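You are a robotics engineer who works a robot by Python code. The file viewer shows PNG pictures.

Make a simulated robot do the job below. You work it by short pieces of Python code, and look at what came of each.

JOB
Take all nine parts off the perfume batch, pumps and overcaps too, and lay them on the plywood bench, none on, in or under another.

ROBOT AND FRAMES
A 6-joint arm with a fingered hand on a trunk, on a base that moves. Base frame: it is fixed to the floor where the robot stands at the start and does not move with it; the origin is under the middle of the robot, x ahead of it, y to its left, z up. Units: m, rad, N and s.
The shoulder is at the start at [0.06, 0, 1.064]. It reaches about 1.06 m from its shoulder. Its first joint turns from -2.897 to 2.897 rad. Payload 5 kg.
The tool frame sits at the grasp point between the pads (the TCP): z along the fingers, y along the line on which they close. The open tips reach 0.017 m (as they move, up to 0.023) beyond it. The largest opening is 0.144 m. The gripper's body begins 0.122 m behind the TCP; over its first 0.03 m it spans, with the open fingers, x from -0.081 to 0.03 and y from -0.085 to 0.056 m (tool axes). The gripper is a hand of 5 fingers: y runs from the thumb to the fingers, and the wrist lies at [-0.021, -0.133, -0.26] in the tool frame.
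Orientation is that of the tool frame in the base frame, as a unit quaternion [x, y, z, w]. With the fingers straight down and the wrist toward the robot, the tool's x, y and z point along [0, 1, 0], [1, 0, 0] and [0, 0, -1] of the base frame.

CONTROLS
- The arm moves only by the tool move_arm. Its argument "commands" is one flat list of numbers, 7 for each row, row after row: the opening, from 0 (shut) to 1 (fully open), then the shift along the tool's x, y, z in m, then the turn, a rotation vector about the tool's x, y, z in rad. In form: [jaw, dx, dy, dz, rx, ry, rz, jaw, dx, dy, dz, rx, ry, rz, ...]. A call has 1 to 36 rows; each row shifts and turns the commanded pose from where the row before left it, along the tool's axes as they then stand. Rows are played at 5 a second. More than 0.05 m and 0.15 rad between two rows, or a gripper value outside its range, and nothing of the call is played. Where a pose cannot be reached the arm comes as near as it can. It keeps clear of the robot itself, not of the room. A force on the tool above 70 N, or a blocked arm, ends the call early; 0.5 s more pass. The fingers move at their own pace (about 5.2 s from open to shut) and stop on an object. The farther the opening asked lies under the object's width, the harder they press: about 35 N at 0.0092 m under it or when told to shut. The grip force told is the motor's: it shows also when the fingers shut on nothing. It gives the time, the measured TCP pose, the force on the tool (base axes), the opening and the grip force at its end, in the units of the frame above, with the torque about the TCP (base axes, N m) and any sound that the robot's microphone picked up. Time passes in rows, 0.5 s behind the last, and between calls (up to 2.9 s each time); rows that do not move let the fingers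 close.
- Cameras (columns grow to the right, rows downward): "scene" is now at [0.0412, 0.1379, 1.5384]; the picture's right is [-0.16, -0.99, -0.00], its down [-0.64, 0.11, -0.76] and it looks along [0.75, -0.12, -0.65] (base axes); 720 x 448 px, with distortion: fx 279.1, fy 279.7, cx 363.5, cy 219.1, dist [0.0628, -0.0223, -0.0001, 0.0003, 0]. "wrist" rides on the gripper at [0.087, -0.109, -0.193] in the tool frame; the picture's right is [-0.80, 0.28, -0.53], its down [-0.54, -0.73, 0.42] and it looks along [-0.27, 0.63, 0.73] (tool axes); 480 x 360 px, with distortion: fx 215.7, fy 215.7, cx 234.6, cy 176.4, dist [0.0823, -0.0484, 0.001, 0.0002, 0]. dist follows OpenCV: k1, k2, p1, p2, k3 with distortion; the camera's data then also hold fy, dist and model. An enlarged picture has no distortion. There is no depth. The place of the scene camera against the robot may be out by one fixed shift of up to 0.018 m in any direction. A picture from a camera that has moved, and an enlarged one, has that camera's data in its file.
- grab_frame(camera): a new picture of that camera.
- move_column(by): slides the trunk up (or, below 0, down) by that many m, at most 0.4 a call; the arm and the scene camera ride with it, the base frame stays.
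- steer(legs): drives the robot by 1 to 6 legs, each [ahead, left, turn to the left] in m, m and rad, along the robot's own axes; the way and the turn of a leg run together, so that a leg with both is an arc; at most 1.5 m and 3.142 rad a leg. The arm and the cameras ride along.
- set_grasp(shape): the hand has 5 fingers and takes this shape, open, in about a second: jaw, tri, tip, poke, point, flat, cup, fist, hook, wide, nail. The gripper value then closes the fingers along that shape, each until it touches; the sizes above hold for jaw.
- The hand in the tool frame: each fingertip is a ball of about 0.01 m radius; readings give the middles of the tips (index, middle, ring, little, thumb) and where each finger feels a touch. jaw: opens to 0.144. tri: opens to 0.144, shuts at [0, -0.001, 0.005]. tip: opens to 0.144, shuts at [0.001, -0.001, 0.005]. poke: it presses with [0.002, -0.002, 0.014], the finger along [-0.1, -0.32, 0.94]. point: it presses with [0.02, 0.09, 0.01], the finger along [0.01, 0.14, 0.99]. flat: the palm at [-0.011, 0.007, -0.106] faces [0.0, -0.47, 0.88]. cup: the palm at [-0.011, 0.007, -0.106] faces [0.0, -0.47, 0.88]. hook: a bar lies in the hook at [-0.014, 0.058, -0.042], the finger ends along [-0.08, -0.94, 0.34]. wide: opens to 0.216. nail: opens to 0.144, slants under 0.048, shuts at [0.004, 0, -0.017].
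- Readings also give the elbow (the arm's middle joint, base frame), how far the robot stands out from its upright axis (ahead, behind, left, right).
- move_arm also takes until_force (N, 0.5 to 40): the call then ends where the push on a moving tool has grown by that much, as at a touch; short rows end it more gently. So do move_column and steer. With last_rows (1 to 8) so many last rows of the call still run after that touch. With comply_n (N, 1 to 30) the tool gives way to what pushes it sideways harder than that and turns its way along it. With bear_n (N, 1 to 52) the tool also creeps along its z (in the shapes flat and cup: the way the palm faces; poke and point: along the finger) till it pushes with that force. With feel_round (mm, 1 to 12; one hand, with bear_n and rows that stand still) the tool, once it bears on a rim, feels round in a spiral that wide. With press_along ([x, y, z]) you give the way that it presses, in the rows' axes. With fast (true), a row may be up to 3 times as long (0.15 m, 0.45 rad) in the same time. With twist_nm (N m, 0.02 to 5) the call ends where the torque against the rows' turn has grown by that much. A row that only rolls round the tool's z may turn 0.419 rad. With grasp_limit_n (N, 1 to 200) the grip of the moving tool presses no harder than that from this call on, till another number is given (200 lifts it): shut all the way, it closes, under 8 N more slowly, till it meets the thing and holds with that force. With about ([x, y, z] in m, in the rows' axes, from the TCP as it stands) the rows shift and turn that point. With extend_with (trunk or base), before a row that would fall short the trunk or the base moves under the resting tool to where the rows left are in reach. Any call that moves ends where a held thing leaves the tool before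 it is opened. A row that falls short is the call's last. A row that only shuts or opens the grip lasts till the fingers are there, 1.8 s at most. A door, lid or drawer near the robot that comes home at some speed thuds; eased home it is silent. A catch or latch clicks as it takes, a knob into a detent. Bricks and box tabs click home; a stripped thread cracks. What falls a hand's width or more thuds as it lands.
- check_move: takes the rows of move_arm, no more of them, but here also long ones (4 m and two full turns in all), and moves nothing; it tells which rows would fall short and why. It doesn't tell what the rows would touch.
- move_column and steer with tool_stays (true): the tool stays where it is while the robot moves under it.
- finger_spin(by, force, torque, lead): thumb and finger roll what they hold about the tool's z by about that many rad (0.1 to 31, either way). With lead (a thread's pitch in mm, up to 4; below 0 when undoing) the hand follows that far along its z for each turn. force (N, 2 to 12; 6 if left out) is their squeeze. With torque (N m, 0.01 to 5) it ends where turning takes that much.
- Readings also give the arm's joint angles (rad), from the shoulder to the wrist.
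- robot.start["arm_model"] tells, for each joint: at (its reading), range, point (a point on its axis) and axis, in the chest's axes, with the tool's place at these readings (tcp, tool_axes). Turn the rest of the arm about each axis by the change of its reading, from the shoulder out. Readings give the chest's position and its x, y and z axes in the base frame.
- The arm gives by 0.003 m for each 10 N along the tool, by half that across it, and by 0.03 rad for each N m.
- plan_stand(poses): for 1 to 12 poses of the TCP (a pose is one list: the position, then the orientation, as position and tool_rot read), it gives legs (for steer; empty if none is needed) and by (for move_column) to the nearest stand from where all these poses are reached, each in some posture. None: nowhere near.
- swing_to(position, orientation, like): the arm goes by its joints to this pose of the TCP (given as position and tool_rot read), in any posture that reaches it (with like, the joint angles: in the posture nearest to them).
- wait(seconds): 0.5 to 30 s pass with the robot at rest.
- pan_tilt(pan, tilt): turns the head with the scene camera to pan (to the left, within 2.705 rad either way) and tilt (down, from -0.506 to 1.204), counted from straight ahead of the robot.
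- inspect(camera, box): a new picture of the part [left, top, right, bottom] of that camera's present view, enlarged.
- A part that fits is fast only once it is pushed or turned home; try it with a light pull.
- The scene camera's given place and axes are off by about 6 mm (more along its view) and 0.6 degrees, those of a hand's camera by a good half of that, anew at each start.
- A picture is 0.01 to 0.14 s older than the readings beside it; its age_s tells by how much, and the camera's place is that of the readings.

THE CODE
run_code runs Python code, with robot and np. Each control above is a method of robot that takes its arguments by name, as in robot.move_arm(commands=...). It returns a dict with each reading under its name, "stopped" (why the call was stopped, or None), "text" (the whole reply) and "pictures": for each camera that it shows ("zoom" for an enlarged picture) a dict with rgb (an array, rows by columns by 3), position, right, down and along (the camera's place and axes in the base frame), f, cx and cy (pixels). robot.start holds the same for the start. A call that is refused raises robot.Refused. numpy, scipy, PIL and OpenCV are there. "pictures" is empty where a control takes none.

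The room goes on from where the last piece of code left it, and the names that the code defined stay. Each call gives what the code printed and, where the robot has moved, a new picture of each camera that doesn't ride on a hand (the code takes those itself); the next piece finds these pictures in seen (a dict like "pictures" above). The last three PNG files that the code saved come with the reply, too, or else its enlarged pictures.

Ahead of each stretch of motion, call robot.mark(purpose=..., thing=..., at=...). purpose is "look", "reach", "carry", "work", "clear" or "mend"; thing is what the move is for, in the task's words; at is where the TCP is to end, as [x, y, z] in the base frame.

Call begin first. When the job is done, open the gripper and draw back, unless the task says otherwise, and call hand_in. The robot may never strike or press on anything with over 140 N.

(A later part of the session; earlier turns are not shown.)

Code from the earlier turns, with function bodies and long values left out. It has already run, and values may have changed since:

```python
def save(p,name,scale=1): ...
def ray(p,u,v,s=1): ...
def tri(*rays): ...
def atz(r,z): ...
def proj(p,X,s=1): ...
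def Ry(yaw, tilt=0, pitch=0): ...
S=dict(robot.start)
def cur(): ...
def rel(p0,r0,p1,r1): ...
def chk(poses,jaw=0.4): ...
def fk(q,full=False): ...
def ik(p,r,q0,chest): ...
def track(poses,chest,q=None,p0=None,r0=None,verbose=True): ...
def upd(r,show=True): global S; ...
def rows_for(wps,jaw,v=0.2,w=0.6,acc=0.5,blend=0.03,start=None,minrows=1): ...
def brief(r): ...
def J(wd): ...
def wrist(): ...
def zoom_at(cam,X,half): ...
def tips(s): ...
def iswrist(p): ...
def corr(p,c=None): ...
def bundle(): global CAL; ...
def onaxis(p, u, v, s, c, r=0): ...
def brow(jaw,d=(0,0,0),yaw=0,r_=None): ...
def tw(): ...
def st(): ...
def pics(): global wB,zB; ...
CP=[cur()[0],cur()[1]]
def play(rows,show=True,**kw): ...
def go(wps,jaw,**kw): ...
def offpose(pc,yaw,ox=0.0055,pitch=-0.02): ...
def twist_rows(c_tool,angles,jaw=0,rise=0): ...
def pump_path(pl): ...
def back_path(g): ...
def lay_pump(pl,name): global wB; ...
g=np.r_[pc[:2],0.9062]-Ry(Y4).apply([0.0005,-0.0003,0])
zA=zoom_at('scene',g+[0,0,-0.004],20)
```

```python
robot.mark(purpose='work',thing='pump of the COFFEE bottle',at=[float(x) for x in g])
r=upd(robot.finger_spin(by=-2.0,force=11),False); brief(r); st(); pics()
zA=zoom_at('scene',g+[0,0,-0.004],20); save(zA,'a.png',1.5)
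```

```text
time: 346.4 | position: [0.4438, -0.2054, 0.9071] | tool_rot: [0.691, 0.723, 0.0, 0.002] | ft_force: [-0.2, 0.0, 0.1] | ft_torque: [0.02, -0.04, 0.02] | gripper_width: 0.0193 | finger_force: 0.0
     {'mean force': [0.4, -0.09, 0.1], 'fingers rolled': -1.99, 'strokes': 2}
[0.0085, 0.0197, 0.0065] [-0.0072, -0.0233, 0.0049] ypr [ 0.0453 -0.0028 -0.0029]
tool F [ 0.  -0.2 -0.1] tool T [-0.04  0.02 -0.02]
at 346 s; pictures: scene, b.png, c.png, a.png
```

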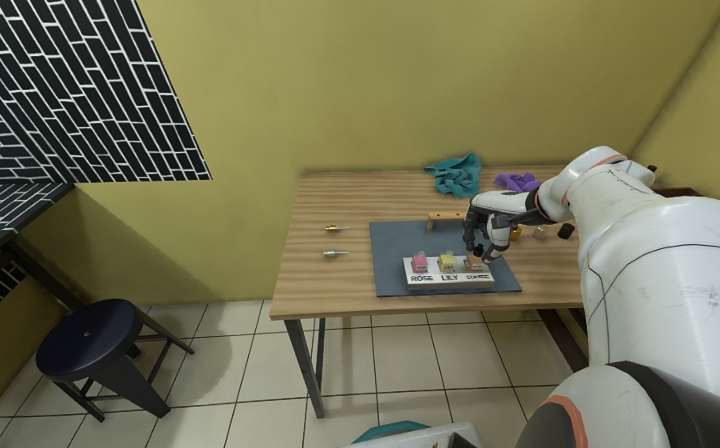

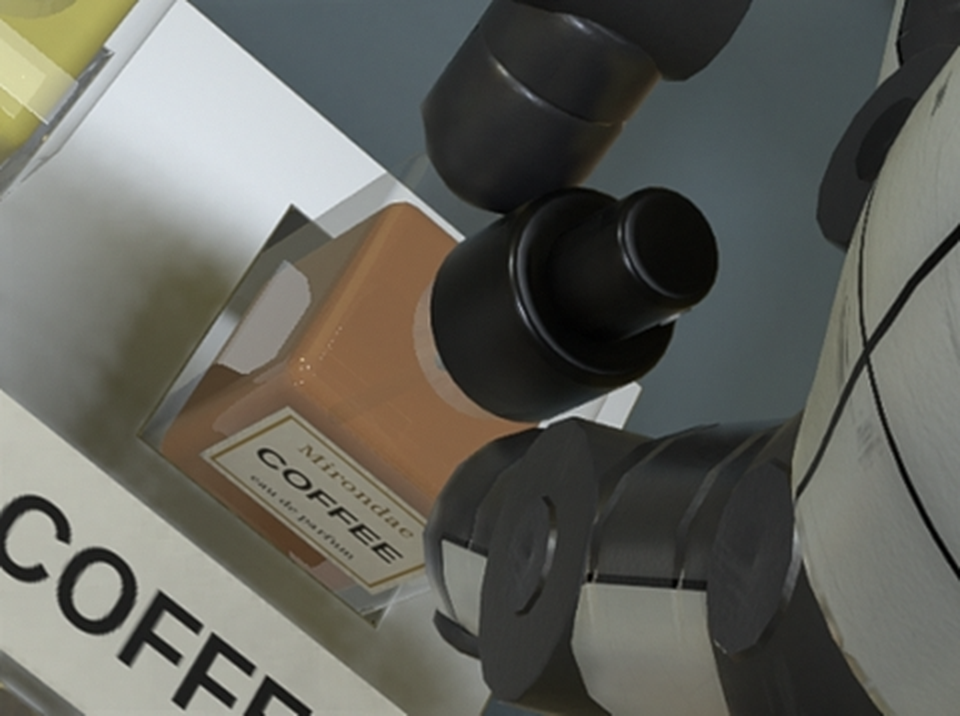

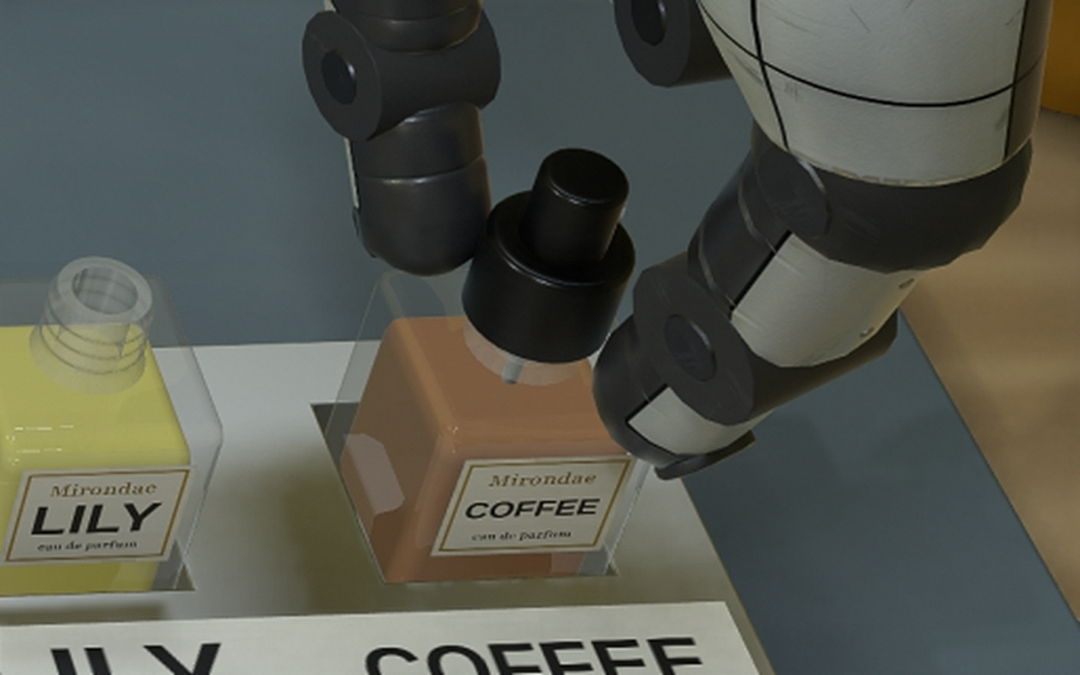

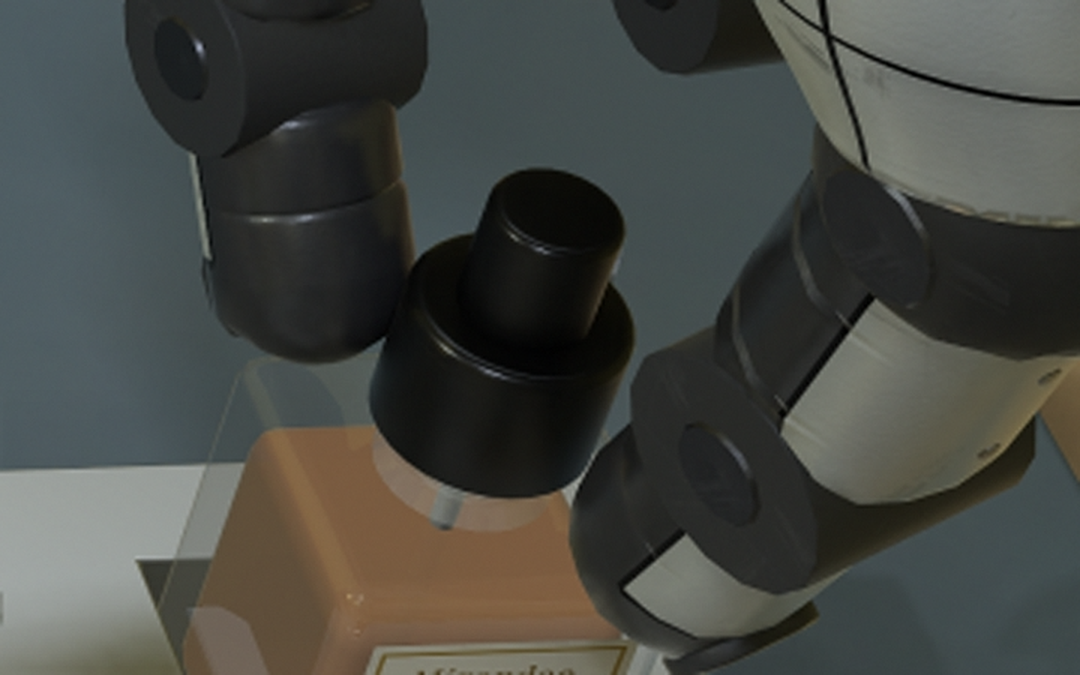

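```python
r=upd(robot.finger_spin(by=-2.0,force=10,lead=-2.5)); CP[0],CP[1]=cur(); st(); pics()
zA=zoom_at('scene',g+[0,0,-0.004],20); save(zA,'a.png',1.5)
```

```text
time: 361.3
position: [0.4375, -0.2048, 0.9092]
tool_rot: [0.282, 0.959, -0.005, 0.001]
ft_force: [-0.5, 0.8, 0.6]
mean force: [-0.37, 0.14, -0.13]
ft_torque: [-0.01, 0.0, 0.0]
gripper_width: 0.0204
finger_force: 0.0
shape: tip
fingertips: [[0.001, 0.021, 0.007], [-0.0116, -0.0052, -0.0664], [-0.0349, -0.0102, -0.0793], [-0.0511, -0.0125, -0.0877], [-0.0004, -0.0233, 0.0042]]
joint angles: [0.789, 0.056, 0.0, 1.84, 0.103, 1.721, -2.464]
elbow: [0.1013, -0.0416, 1.2645]
trunk travel left (down, up): [-0.323, 0.267]
robot x, y, heading: [0.0003, -0.0036, -0.001]
stands out: [0.531, 0.319, 0.319, 0.392]
chest position: [0.0014, -0.0004, 0.9143]
chest axes: [[1.0, 0.0, -0.0005], [0.0, 1.0, 0.0003], [0.0005, -0.0003, 1.0]]
head pan, tilt: [-0.164, 0.707]
fingers rolled: -2.007
strokes: 2
[0.001, 0.021, 0.007] [-0.0004, -0.0233, 0.0042] ypr [ 0.9988  0.009  -0.0047]
tool F [ 0.9  0.4 -0.6] tool T [ 0.01 -0.01  0.  ]
at 361 s; pictures: scene, b.png, c.png, a.png
```

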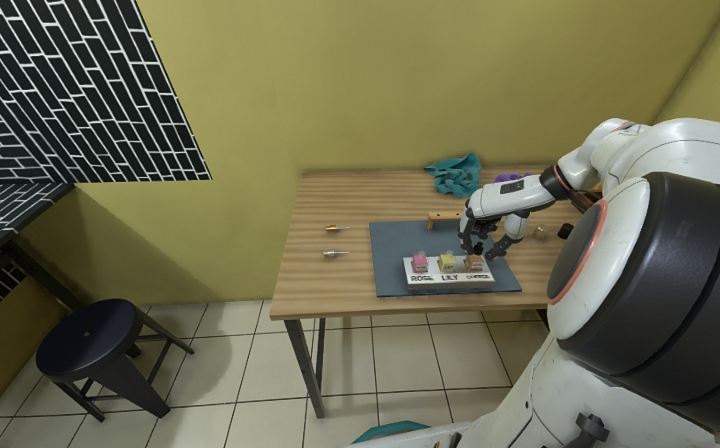

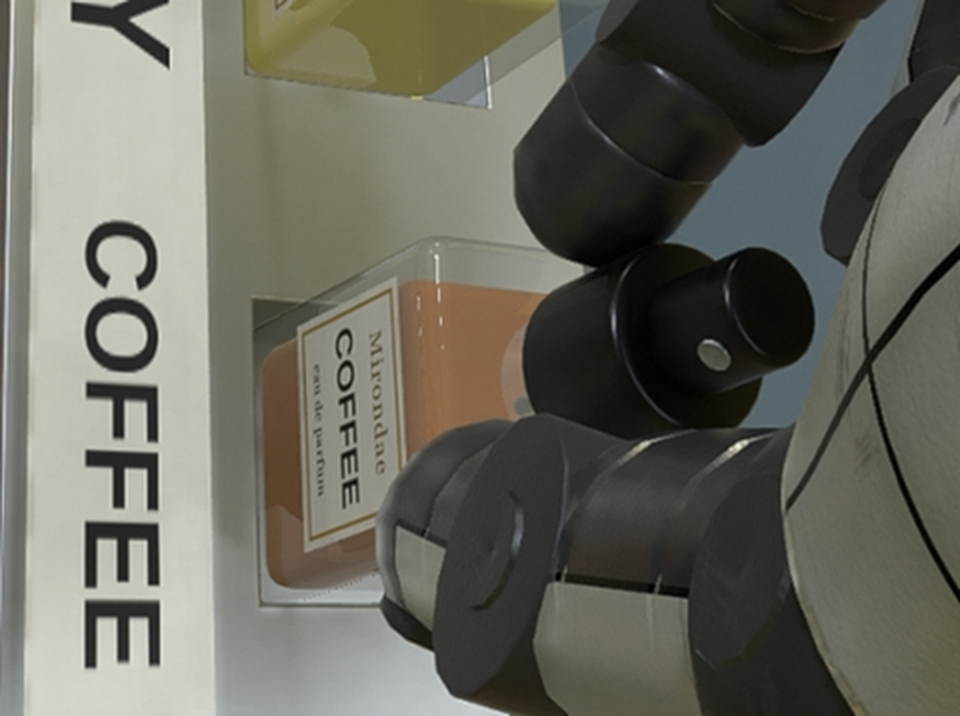

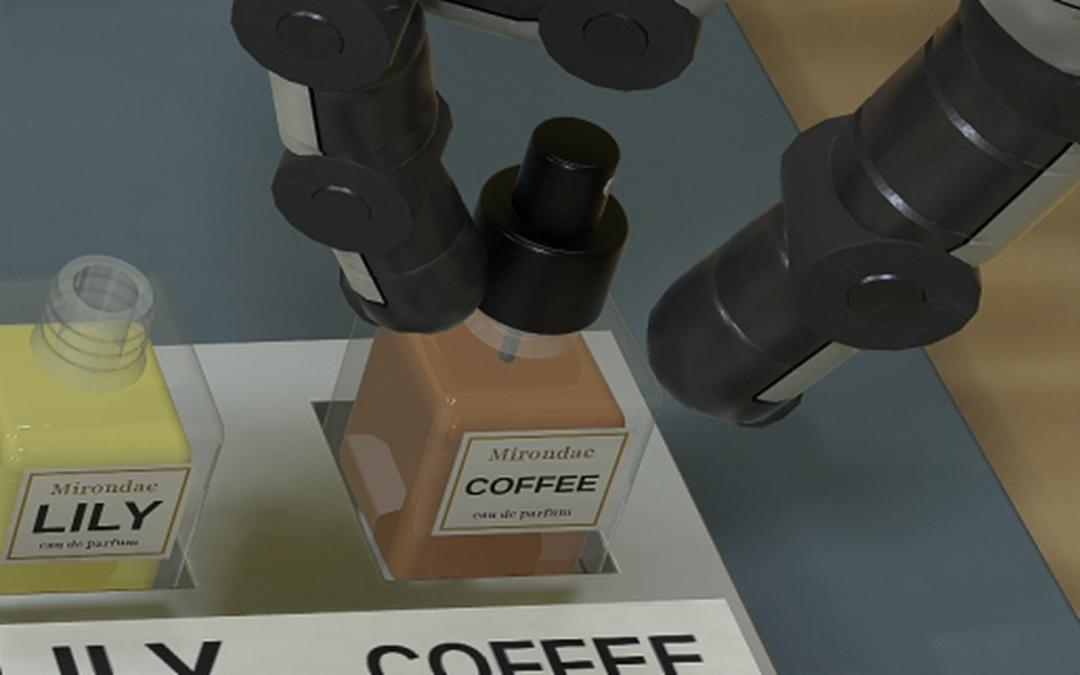

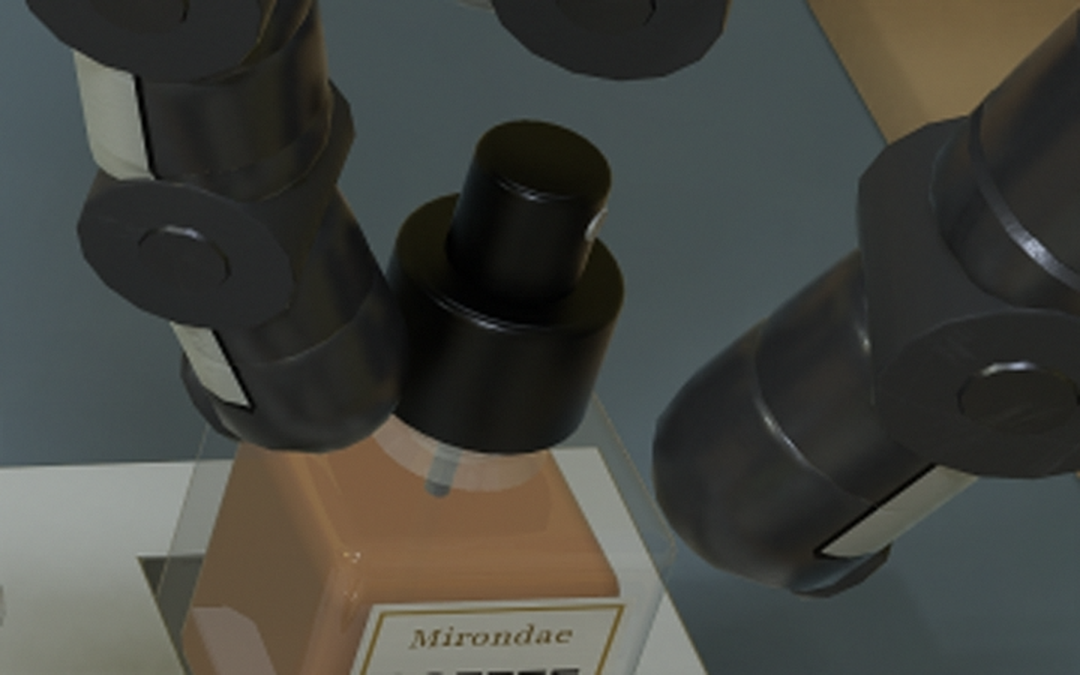

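```python
g=np.array([0.4448,-0.2054,0.9068])
robot.mark(purpose='mend',thing='pump of the COFFEE bottle',at=[float(x) for x in g])
r=go([(g,Ry(0.7))],J(0.036),v=0.03,w=0.4,acc=0.1); st(); T=tips(S); print(T[[0,4]],T[[0,4]].mean(0)); pics()
zA=zoom_at('scene',[0.45,-0.14,0.87],55); save(zA,'a.png',1.5)
```

```text
time: 363.0 | position: [0.4455, -0.2062, 0.9056] | tool_rot: [0.421, 0.907, -0.001, -0.005] | ft_force: [0.3, 1.0, 0.1] | ft_torque: [-0.01, 0.01, 0.01] | gripper_width: 0.0349 | finger_force: 0.1
     {"joints allow a turn about the tool's z of": [1.047, -0.698]}
     cmd [ 0.4448 -0.2054  0.9068] err [ 0.0007 -0.0008 -0.0012]
[0.0007, 0.0266, 0.0063] [-0.0005, -0.0302, 0.004] ypr [0.7017 0.006  0.0082]
tool F [ 0.6  0.9 -0.1] tool T [ 0.01 -0.   -0.01]
[[ 0.4653 -0.1885  0.8991]
 [ 0.4227 -0.2261  0.9018]] [ 0.444  -0.2073  0.9005]
at 363 s; pictures: scene, b.png, c.png, a.png
```

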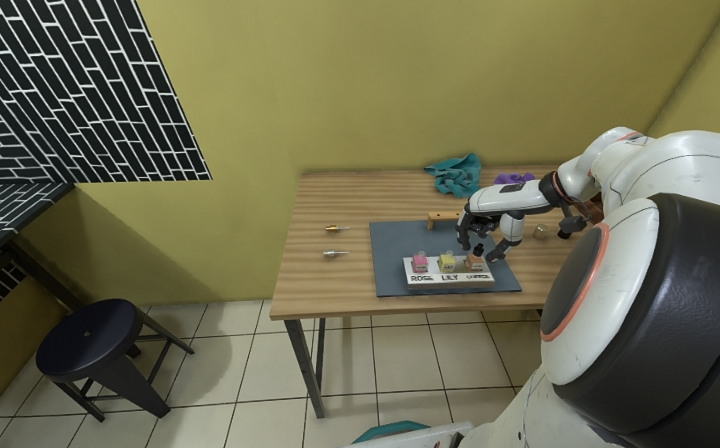

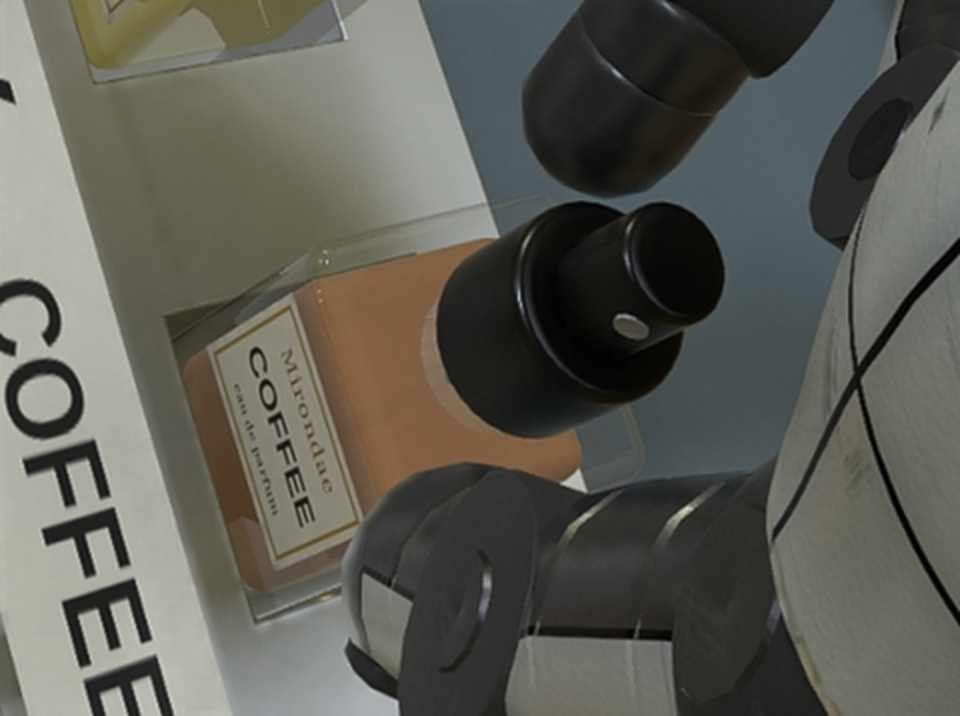

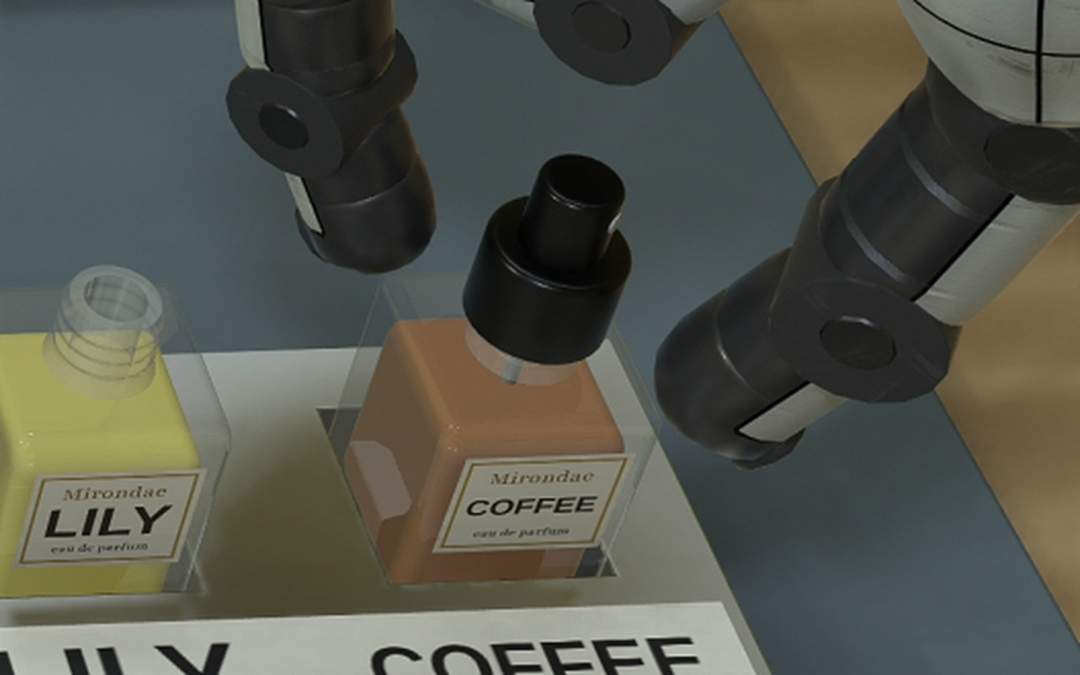

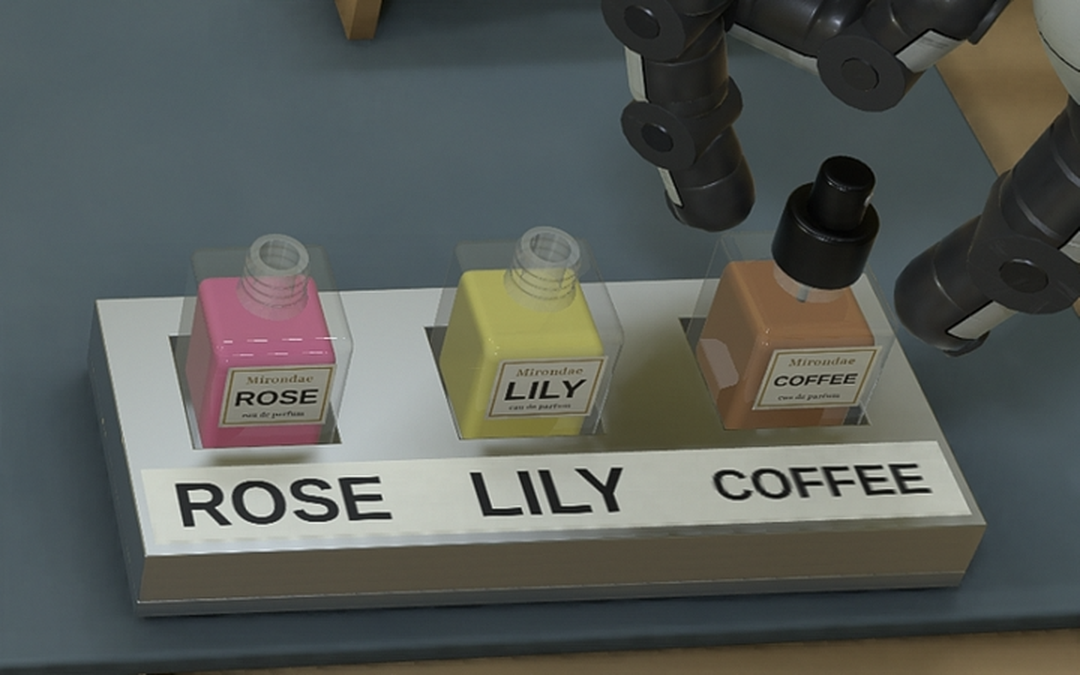

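```python
print(brief(S) if False else {k:S[k] for k in S if k not in ('pictures','text')})
print(CP[0], CP[1].as_rotvec(), g)
pics()
```

```text
{'stopped': None, 'time': 363.0, 'position': [0.4455, -0.2062, 0.9056], 'tool_rot': [0.421, 0.907, -0.001, -0.005], 'ft_force': [0.3, 1.0, 0.1], 'ft_torque': [-0.01, 0.01, 0.01], 'gripper_width': 0.0349, 'finger_force': 0.1, 'shape': 'tip', 'fingertips': [[0.0007, 0.0266, 0.0063], [-0.0127, -0.0048, -0.0655], [-0.0349, -0.0102, -0.0793], [-0.0511, -0.0125, -0.0877], [-0.0005, -0.0302, 0.004]], 'joint angles': [0.801, -0.023, 0.0, 1.937, 0.241, 1.501, -2.162], 'elbow': [0.0852, -0.0222, 1.2691], 'trunk travel left (down, up)': [-0.323, 0.267], 'robot x, y, heading': [0.0003, -0.0036, -0.001], 'stands out': [0.529, 0.319, 0.319, 0.37], 'chest position': [0.0014, -0.0004, 0.9143], 'chest axes': [[1.0, 0.0, -0.0004], [0.0, 1.0, 0.0002], [0.0004, -0.0002, 1.0]], 'head pan, tilt': [-0.164, 0.707], 'arm_model': {'at': [1.44513, 0.0281, 0.0, 1.87064, 0.2611, 1.46573, -2.09823], 'range': [[-2.86234, 2.86234], [-1.46608, 2.05949], [0.0, 0.0], [0.03491, 2.56563], [-2.86234, 2.86234], [-2.86234, 2.86234], [-3.00197, 3.00197]], 'point': [[0.0601, 0.0006, -0.1714], [0.0601, 0.0007, 0.0002], [0.0605, -0.0022, 0.1063], [0.0663, -0.0477, 0.3528], [0.0835, -0.1835, 0.3476], [0.1166, -0.4456, 0.2579], [0.1587, -0.4457, 0.202]], 'axis': [[-0.0001, -0.0007, -1.0], [0.9921, 0.1254, -0.0002], [0.0, 0.0, 0.0], [0.9921, 0.1254, -0.0002], [0.1187, -0.9395, -0.3215], [0.8984, -0.4363, 0.0507], [0.6015, -0.0007, -0.7989]], 'slides': [False, False, False, False, False, False, False], 'tcp': [0.2498, -0.4245, -0.0023], 'tool_axes': [[0.0005, 1.0, -0.0005], [1.0, -0.0005, -0.0004], [-0.0004, -0.0005, -1.0]]}, "joints allow a turn about the tool's z of": [1.047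, -0.698], 'mean force': [-0.37, 0.14, -0.13], 'touch': [[0.001, 0.011, 0.0089], None, None, None, [-0.002, -0.009, 0.0038]], 'heard': 'pop', 'stopped in row 8': "the force on the tool changed by as much as was asked; the commanded pose now lies on the row's line, as far along as the tool got", 'stopped in row 6': "the force on the tool changed by as much as was asked; the commanded pose now lies on the row's line, as far along as the tool got", 'stopped in row 5': "the force on the tool changed by as much as was asked; the commanded pose now lies on the row's line, as far along as the tool got", 'stopped in row 4': 'the held thing left the tool; the commanded pose is now the measured one', 'stopped in row 10': "the force on the tool changed by as much as was asked; the commanded pose now lies on the row's line, as far along as the tool got", 'fingers rolled': -2.007, 'strokes': 2, 'stopped in row 9': "the force on the tool changed by as much as was asked; the commanded pose now lies on the row's line, as far along as the tool got"}
[ 0.4448 -0.2054  0.9068] [-1.325  -2.8485  0.    ] [ 0.4448 -0.2054  0.9068]
at 363 s; pictures: b.png, c.png
```

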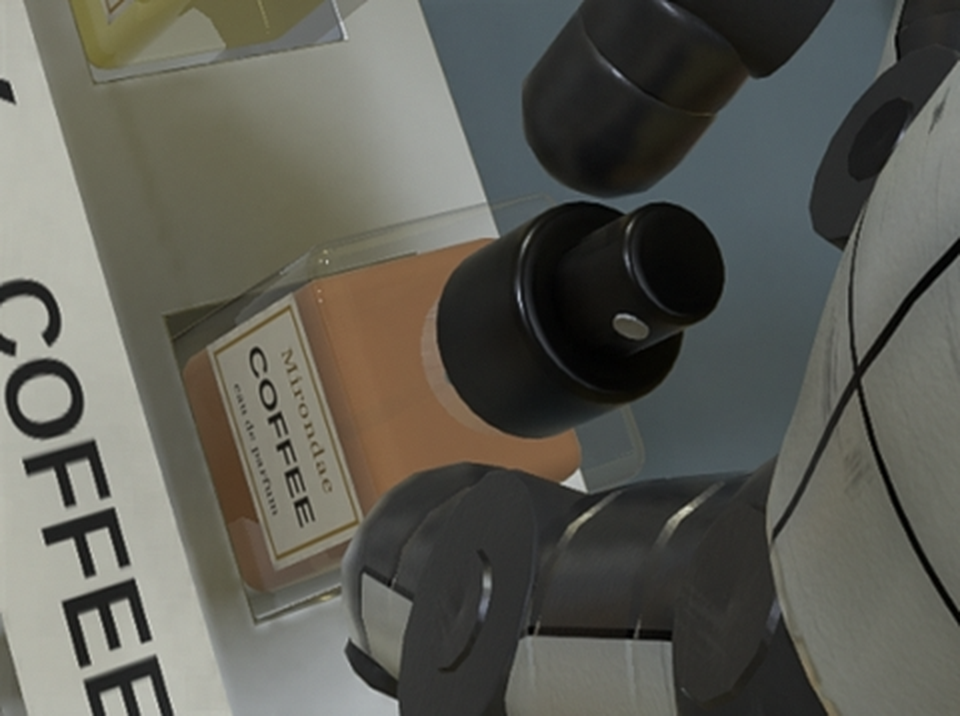

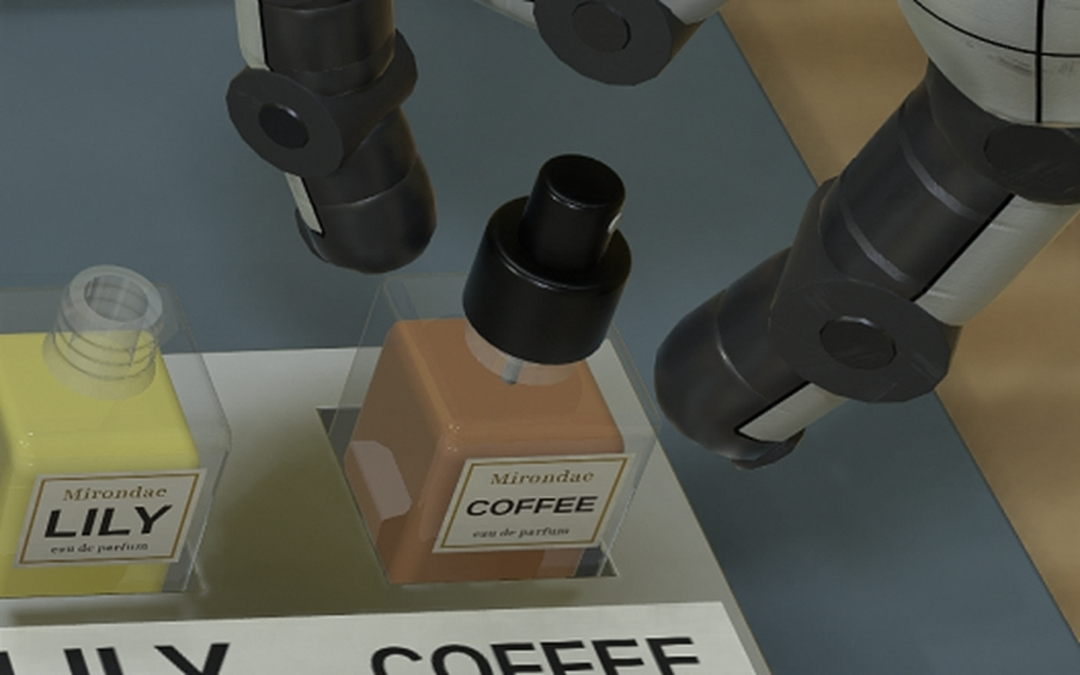

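```python
robot.mark(purpose='mend',thing='pump of the COFFEE bottle',at=list(S['position']))
r=robot.finger_spin(by=2.0,force=6); upd(r)
CP[0],CP[1]=CP[0],CP[1]
pics()
```

```text
time: 374.4
position: [0.4451, -0.2063, 0.9058]
tool_rot: [0.424, 0.906, -0.001, -0.004]
ft_force: [0.3, 1.0, 0.1]
mean force: [0.1, 0.08, 0.29]
ft_torque: [0.0, -0.01, 0.0]
gripper_width: 0.021
finger_force: 0.0
shape: tip
fingertips: [[0.0065, 0.021, 0.0061], [-0.0115, -0.0044, -0.0724], [-0.0355, -0.0102, -0.0836], [-0.0522, -0.0098, -0.0918], [-0.0062, -0.0209, 0.0049]]
joint angles: [0.803, -0.026, 0.0, 1.941, 0.244, 1.497, -2.159]
elbow: [0.0791, -0.0214, 1.2701]
trunk travel left (down, up): [-0.323, 0.267]
robot x, y, heading: [0.0003, -0.0036, -0.001]
stands out: [0.528, 0.319, 0.319, 0.37]
chest position: [0.0014, -0.0004, 0.9143]
chest axes: [[1.0, 0.0, -0.0004], [0.0, 1.0, 0.0002], [0.0004, -0.0002, 1.0]]
head pan, tilt: [-0.164, 0.707]
fingers rolled: 2.059
strokes: 4
at 374 s; pictures: scene, b.png, c.png
```

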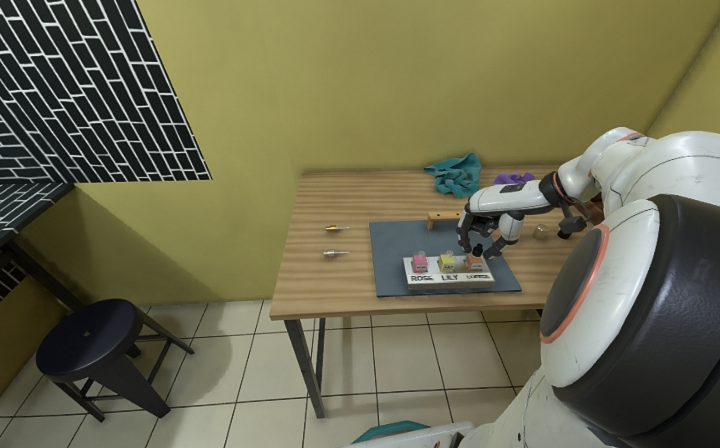

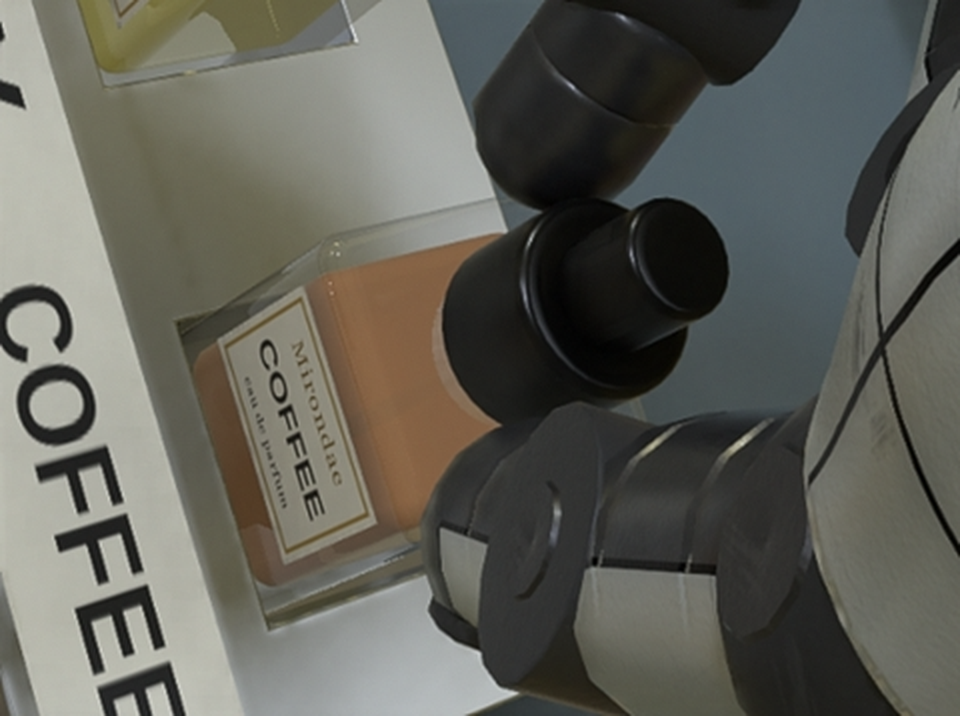

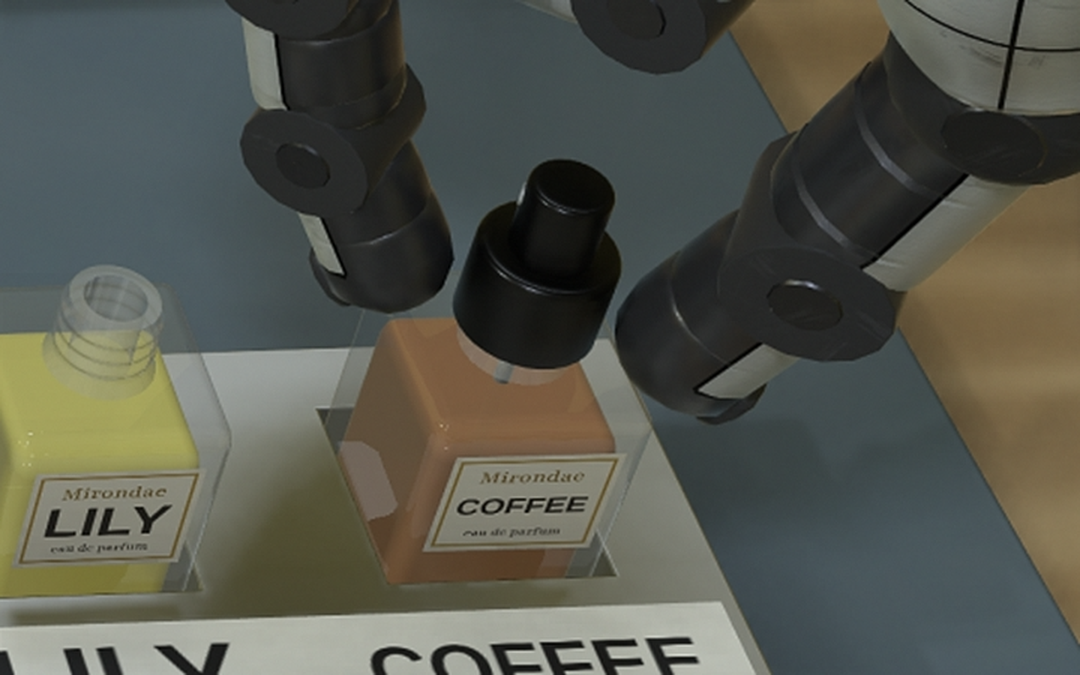

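```python
robot.mark(purpose='work',thing='pump of the COFFEE bottle',at=list(S['position']))
r=robot.finger_spin(by=-3.5,force=6); upd(r)
pics()
```

```text
time: 389.1
position: [0.4451, -0.2062, 0.9058]
tool_rot: [0.423, 0.906, 0.001, -0.004]
ft_force: [0.9, 0.5, 1.1]
mean force: [-0.3, -0.37, 0.13]
ft_torque: [0.0, 0.02, 0.02]
gripper_width: 0.0242
finger_force: 0.0
shape: tip
fingertips: [[0.0026, 0.0249, 0.0062], [-0.0122, -0.0044, -0.0725], [-0.0355, -0.0102, -0.0836], [-0.0522, -0.0098, -0.0918], [-0.0007, -0.0213, 0.0052]]
joint angles: [0.803, -0.026, 0.0, 1.941, 0.244, 1.497, -2.159]
elbow: [0.0791, -0.0214, 1.2701]
trunk travel left (down, up): [-0.323, 0.267]
robot x, y, heading: [0.0003, -0.0036, -0.001]
stands out: [0.528, 0.319, 0.319, 0.37]
chest position: [0.0014, -0.0004, 0.9143]
chest axes: [[1.0, 0.0, -0.0004], [0.0, 1.0, 0.0002], [0.0004, -0.0002, 1.0]]
head pan, tilt: [-0.164, 0.707]
fingers rolled: -3.403
strokes: 6
stopped: it turns too hard, or the strokes slip, at about 0.11 N m
at 389 s; pictures: scene, b.png, c.png
```

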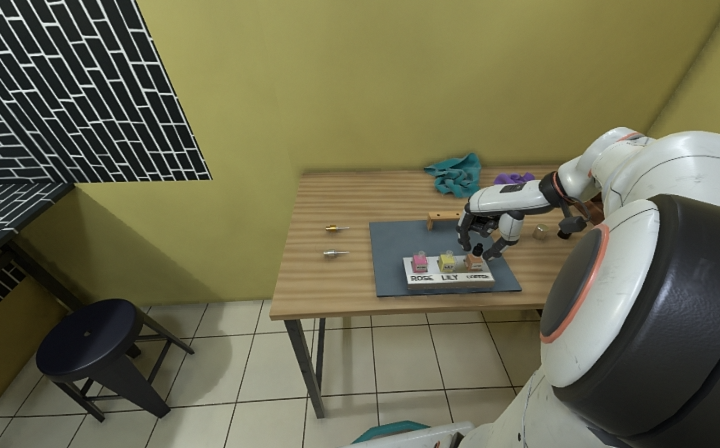

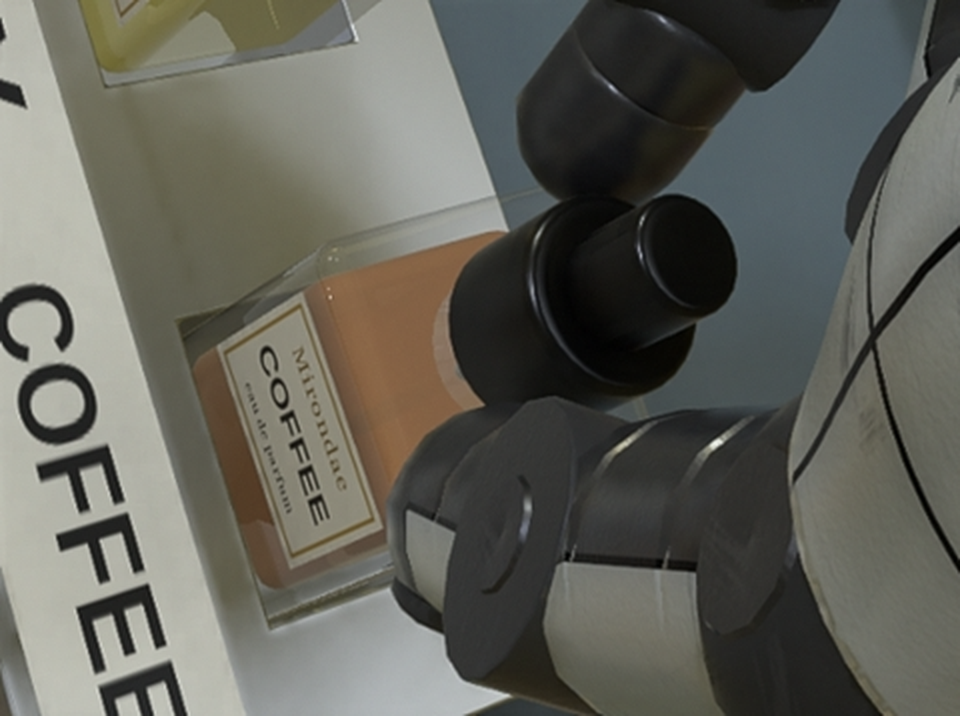

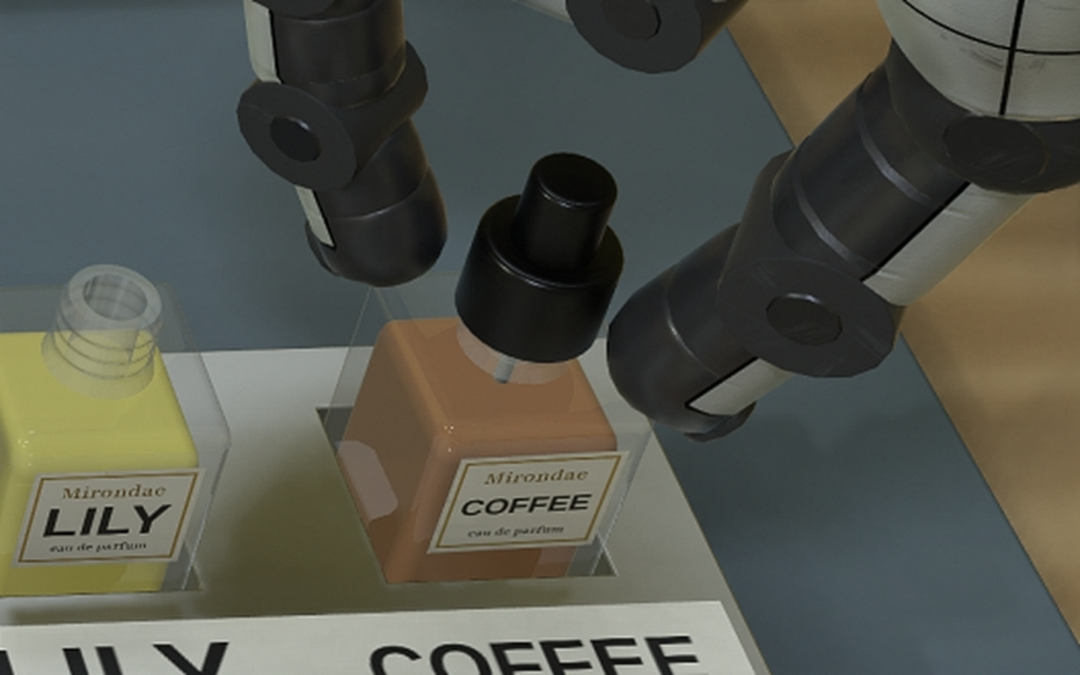

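```python
print(CP[0],cur()[0])
robot.mark(purpose='work',thing='pump of the COFFEE bottle',at=list(CP[0]+[0,0,0.009]))
r=play([[0,0,0,0,0,0,0]],grasp_limit_n=7); st(); print(r.get('touch'))
r=play([brow(0,[0,0,0.003])]*3); st(); print(r.get('touch'))
pics()
```

```text
[ 0.4448 -0.2054  0.9068] [ 0.4451 -0.2062  0.9058]
time: 390.2 | position: [0.4455, -0.2063, 0.9056] | tool_rot: [0.423, 0.906, 0.001, -0.004] | ft_force: [0.9, -0.5, 0.5] | ft_torque: [0.03, -0.03, -0.01] | gripper_width: 0.0143 | finger_force: 6.4
     {'mean force': [-0.13, 0.13, 0.23], 'touch': [[0.0013, 0.0117, 0.0059], None, None, None, [0.0005, -0.0073, 0.0039]], "joints allow a turn about the tool's z of": [1.047, -0.698]}
     cmd [ 0.4448 -0.2054  0.9068] err [ 0.0007 -0.0009 -0.0012]
[0.0014, 0.0195, 0.0065] [0.0002, -0.017, 0.0041] ypr [0.6972 0.0016 0.0081]
tool F [-1.   0.4 -0.5] tool T [-0.04  0.    0.01]
[[0.0013, 0.0117, 0.0059], None, None, None, [0.0005, -0.0073, 0.0039]]
time: 391.3 | position: [0.4472, -0.2068, 0.9148] | tool_rot: [0.423, 0.906, 0.001, -0.004] | ft_force: [0.8, -0.1, -0.6] | ft_torque: [0.01, 0.01, 0.03] | gripper_width: 0.0142 | finger_force: 7.2
     {'touch': [[0.0008, 0.0129, 0.0064], None, None, None, [-0.0001, -0.0082, 0.0043]], "joints allow a turn about the tool's z of": [5.061, -0.698]}
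     cmd [ 0.4447 -0.2054  0.9158] err [ 0.0025 -0.0014 -0.001 ]
[0.0014, 0.0195, 0.0065] [0.0002, -0.017, 0.0041] ypr [0.6972 0.0016 0.0081]
tool F [-0.6  0.6  0.6] tool T [ 0.    0.01 -0.03]
[[0.0008, 0.0129, 0.0064], None, None, None, [-0.0001, -0.0082, 0.0043]]
at 391 s; pictures: scene, b.png, c.png
```

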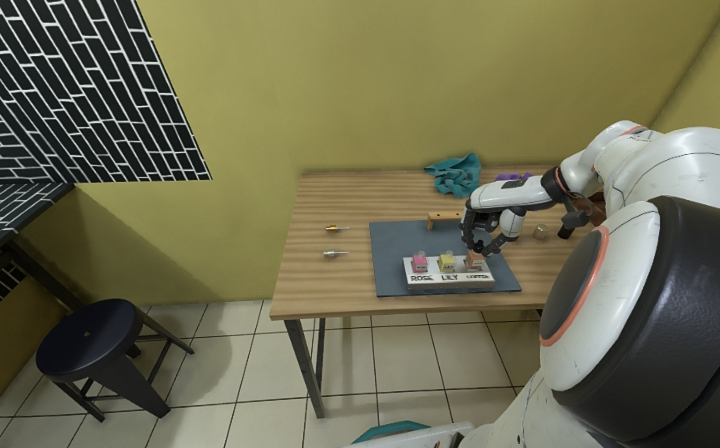

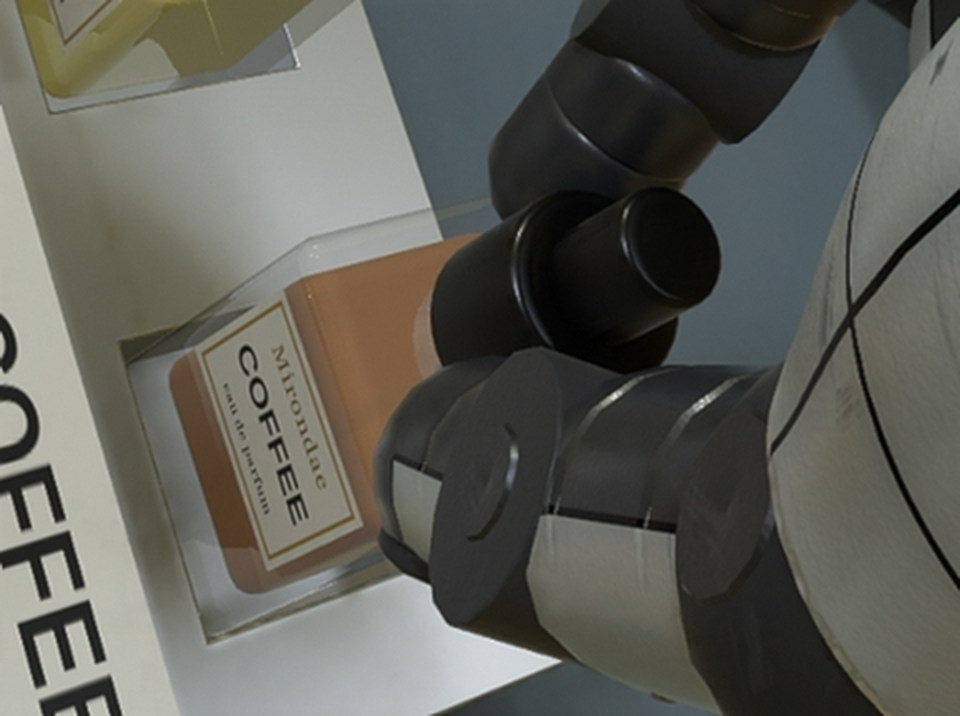

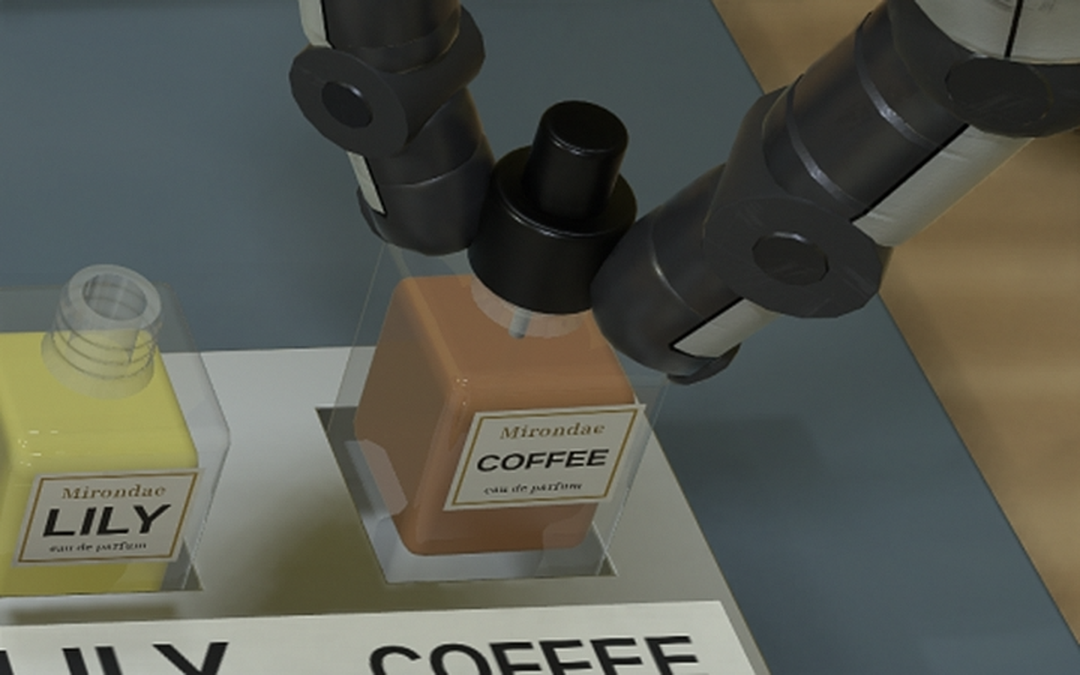

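```python
robot.mark(purpose='mend',thing='pump of the COFFEE bottle',at=[0.436,-0.213,0.908])
r=play([brow(0,[0,0,-0.003])]*3); st()
P_up=(CP[0].copy(),CP[1])
r=play([[0,0,0,0,0,0,0]],grasp_limit_n=18); st()
r=play([[0,0,-0.0015,-0.0002,-0.018,0,0]]*8,until_force=3.0); st()
pics()
```

```text
time: 392.2 | position: [0.447, -0.2059, 0.9064] | tool_rot: [0.423, 0.906, -0.001, -0.004] | ft_force: [-0.3, 0.7, -0.7] | ft_torque: [0.0, 0.03, -0.02] | gripper_width: 0.0142 | finger_force: 6.7
     {'touch': [[0.0008, 0.0121, 0.0058], None, None, None, [0.0, -0.008, 0.0033]], "joints allow a turn about the tool's z of": [1.047, -0.698]}
     cmd [ 0.4448 -0.2054  0.9068] err [ 0.0022 -0.0005 -0.0004]
[0.0014, 0.0195, 0.0065] [0.0002, -0.017, 0.0041] ypr [0.6972 0.0052 0.0064]
tool F [0.7 0.2 0.7] tool T [0.02 0.02 0.02]
time: 392.9 | position: [0.447, -0.206, 0.9067] | tool_rot: [0.423, 0.906, -0.002, -0.005] | ft_force: [-1.3, -0.3, -1.6] | ft_torque: [0.01, 0.02, -0.04] | gripper_width: 0.0155 | finger_force: 17.4
     {'mean force': [-0.3, -0.02, -0.83], 'touch': [[0.0017, 0.0121, 0.0051], None, None, None, [-0.0006, -0.0092, 0.0057]], "joints allow a turn about the tool's z of": [1.047, -0.698]}
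     cmd [ 0.4448 -0.2054  0.9068] err [ 0.0022 -0.0006 -0.0001]
[0.0013, 0.0193, 0.0061] [0.0007, -0.0162, 0.0042] ypr [0.6972 0.0079 0.0074]
tool F [ 0.6 -1.2  1.6] tool T [0.01 0.02 0.04]
time: 395.2 | position: [0.4388, -0.2126, 0.9084] | tool_rot: [0.422, 0.904, 0.059, 0.025] | ft_force: [1.4, 1.3, -1.5] | ft_torque: [0.05, -0.06, -0.05] | gripper_width: 0.0153 | finger_force: 17.9
     {'stopped': "stopped in row 8: the force on the tool changed by as much as was asked; the commanded pose now lies on the row's line, as far along as the tool got", 'touch': [[0.0019, 0.0117, 0.0063], None, None, None, [0.0, -0.0083, 0.0033]], "joints allow a turn about the tool's z of": [1.222, -0.698], 'stopped in row 8': "the force on the tool changed by as much as was asked; the commanded pose now lies on the row's line, as far along as the tool got"}
     cmd [ 0.4388 -0.2126  0.9084] err [0. 0. 0.]
[0.0013, 0.0193, 0.0061] [0.0007, -0.0162, 0.0042] ypr [ 0.697  -0.1282  0.0046]
tool F [0.1 1.7 1.7] tool T [-0.08 -0.01  0.05]
at 395 s; pictures: scene, b.png, c.png
```

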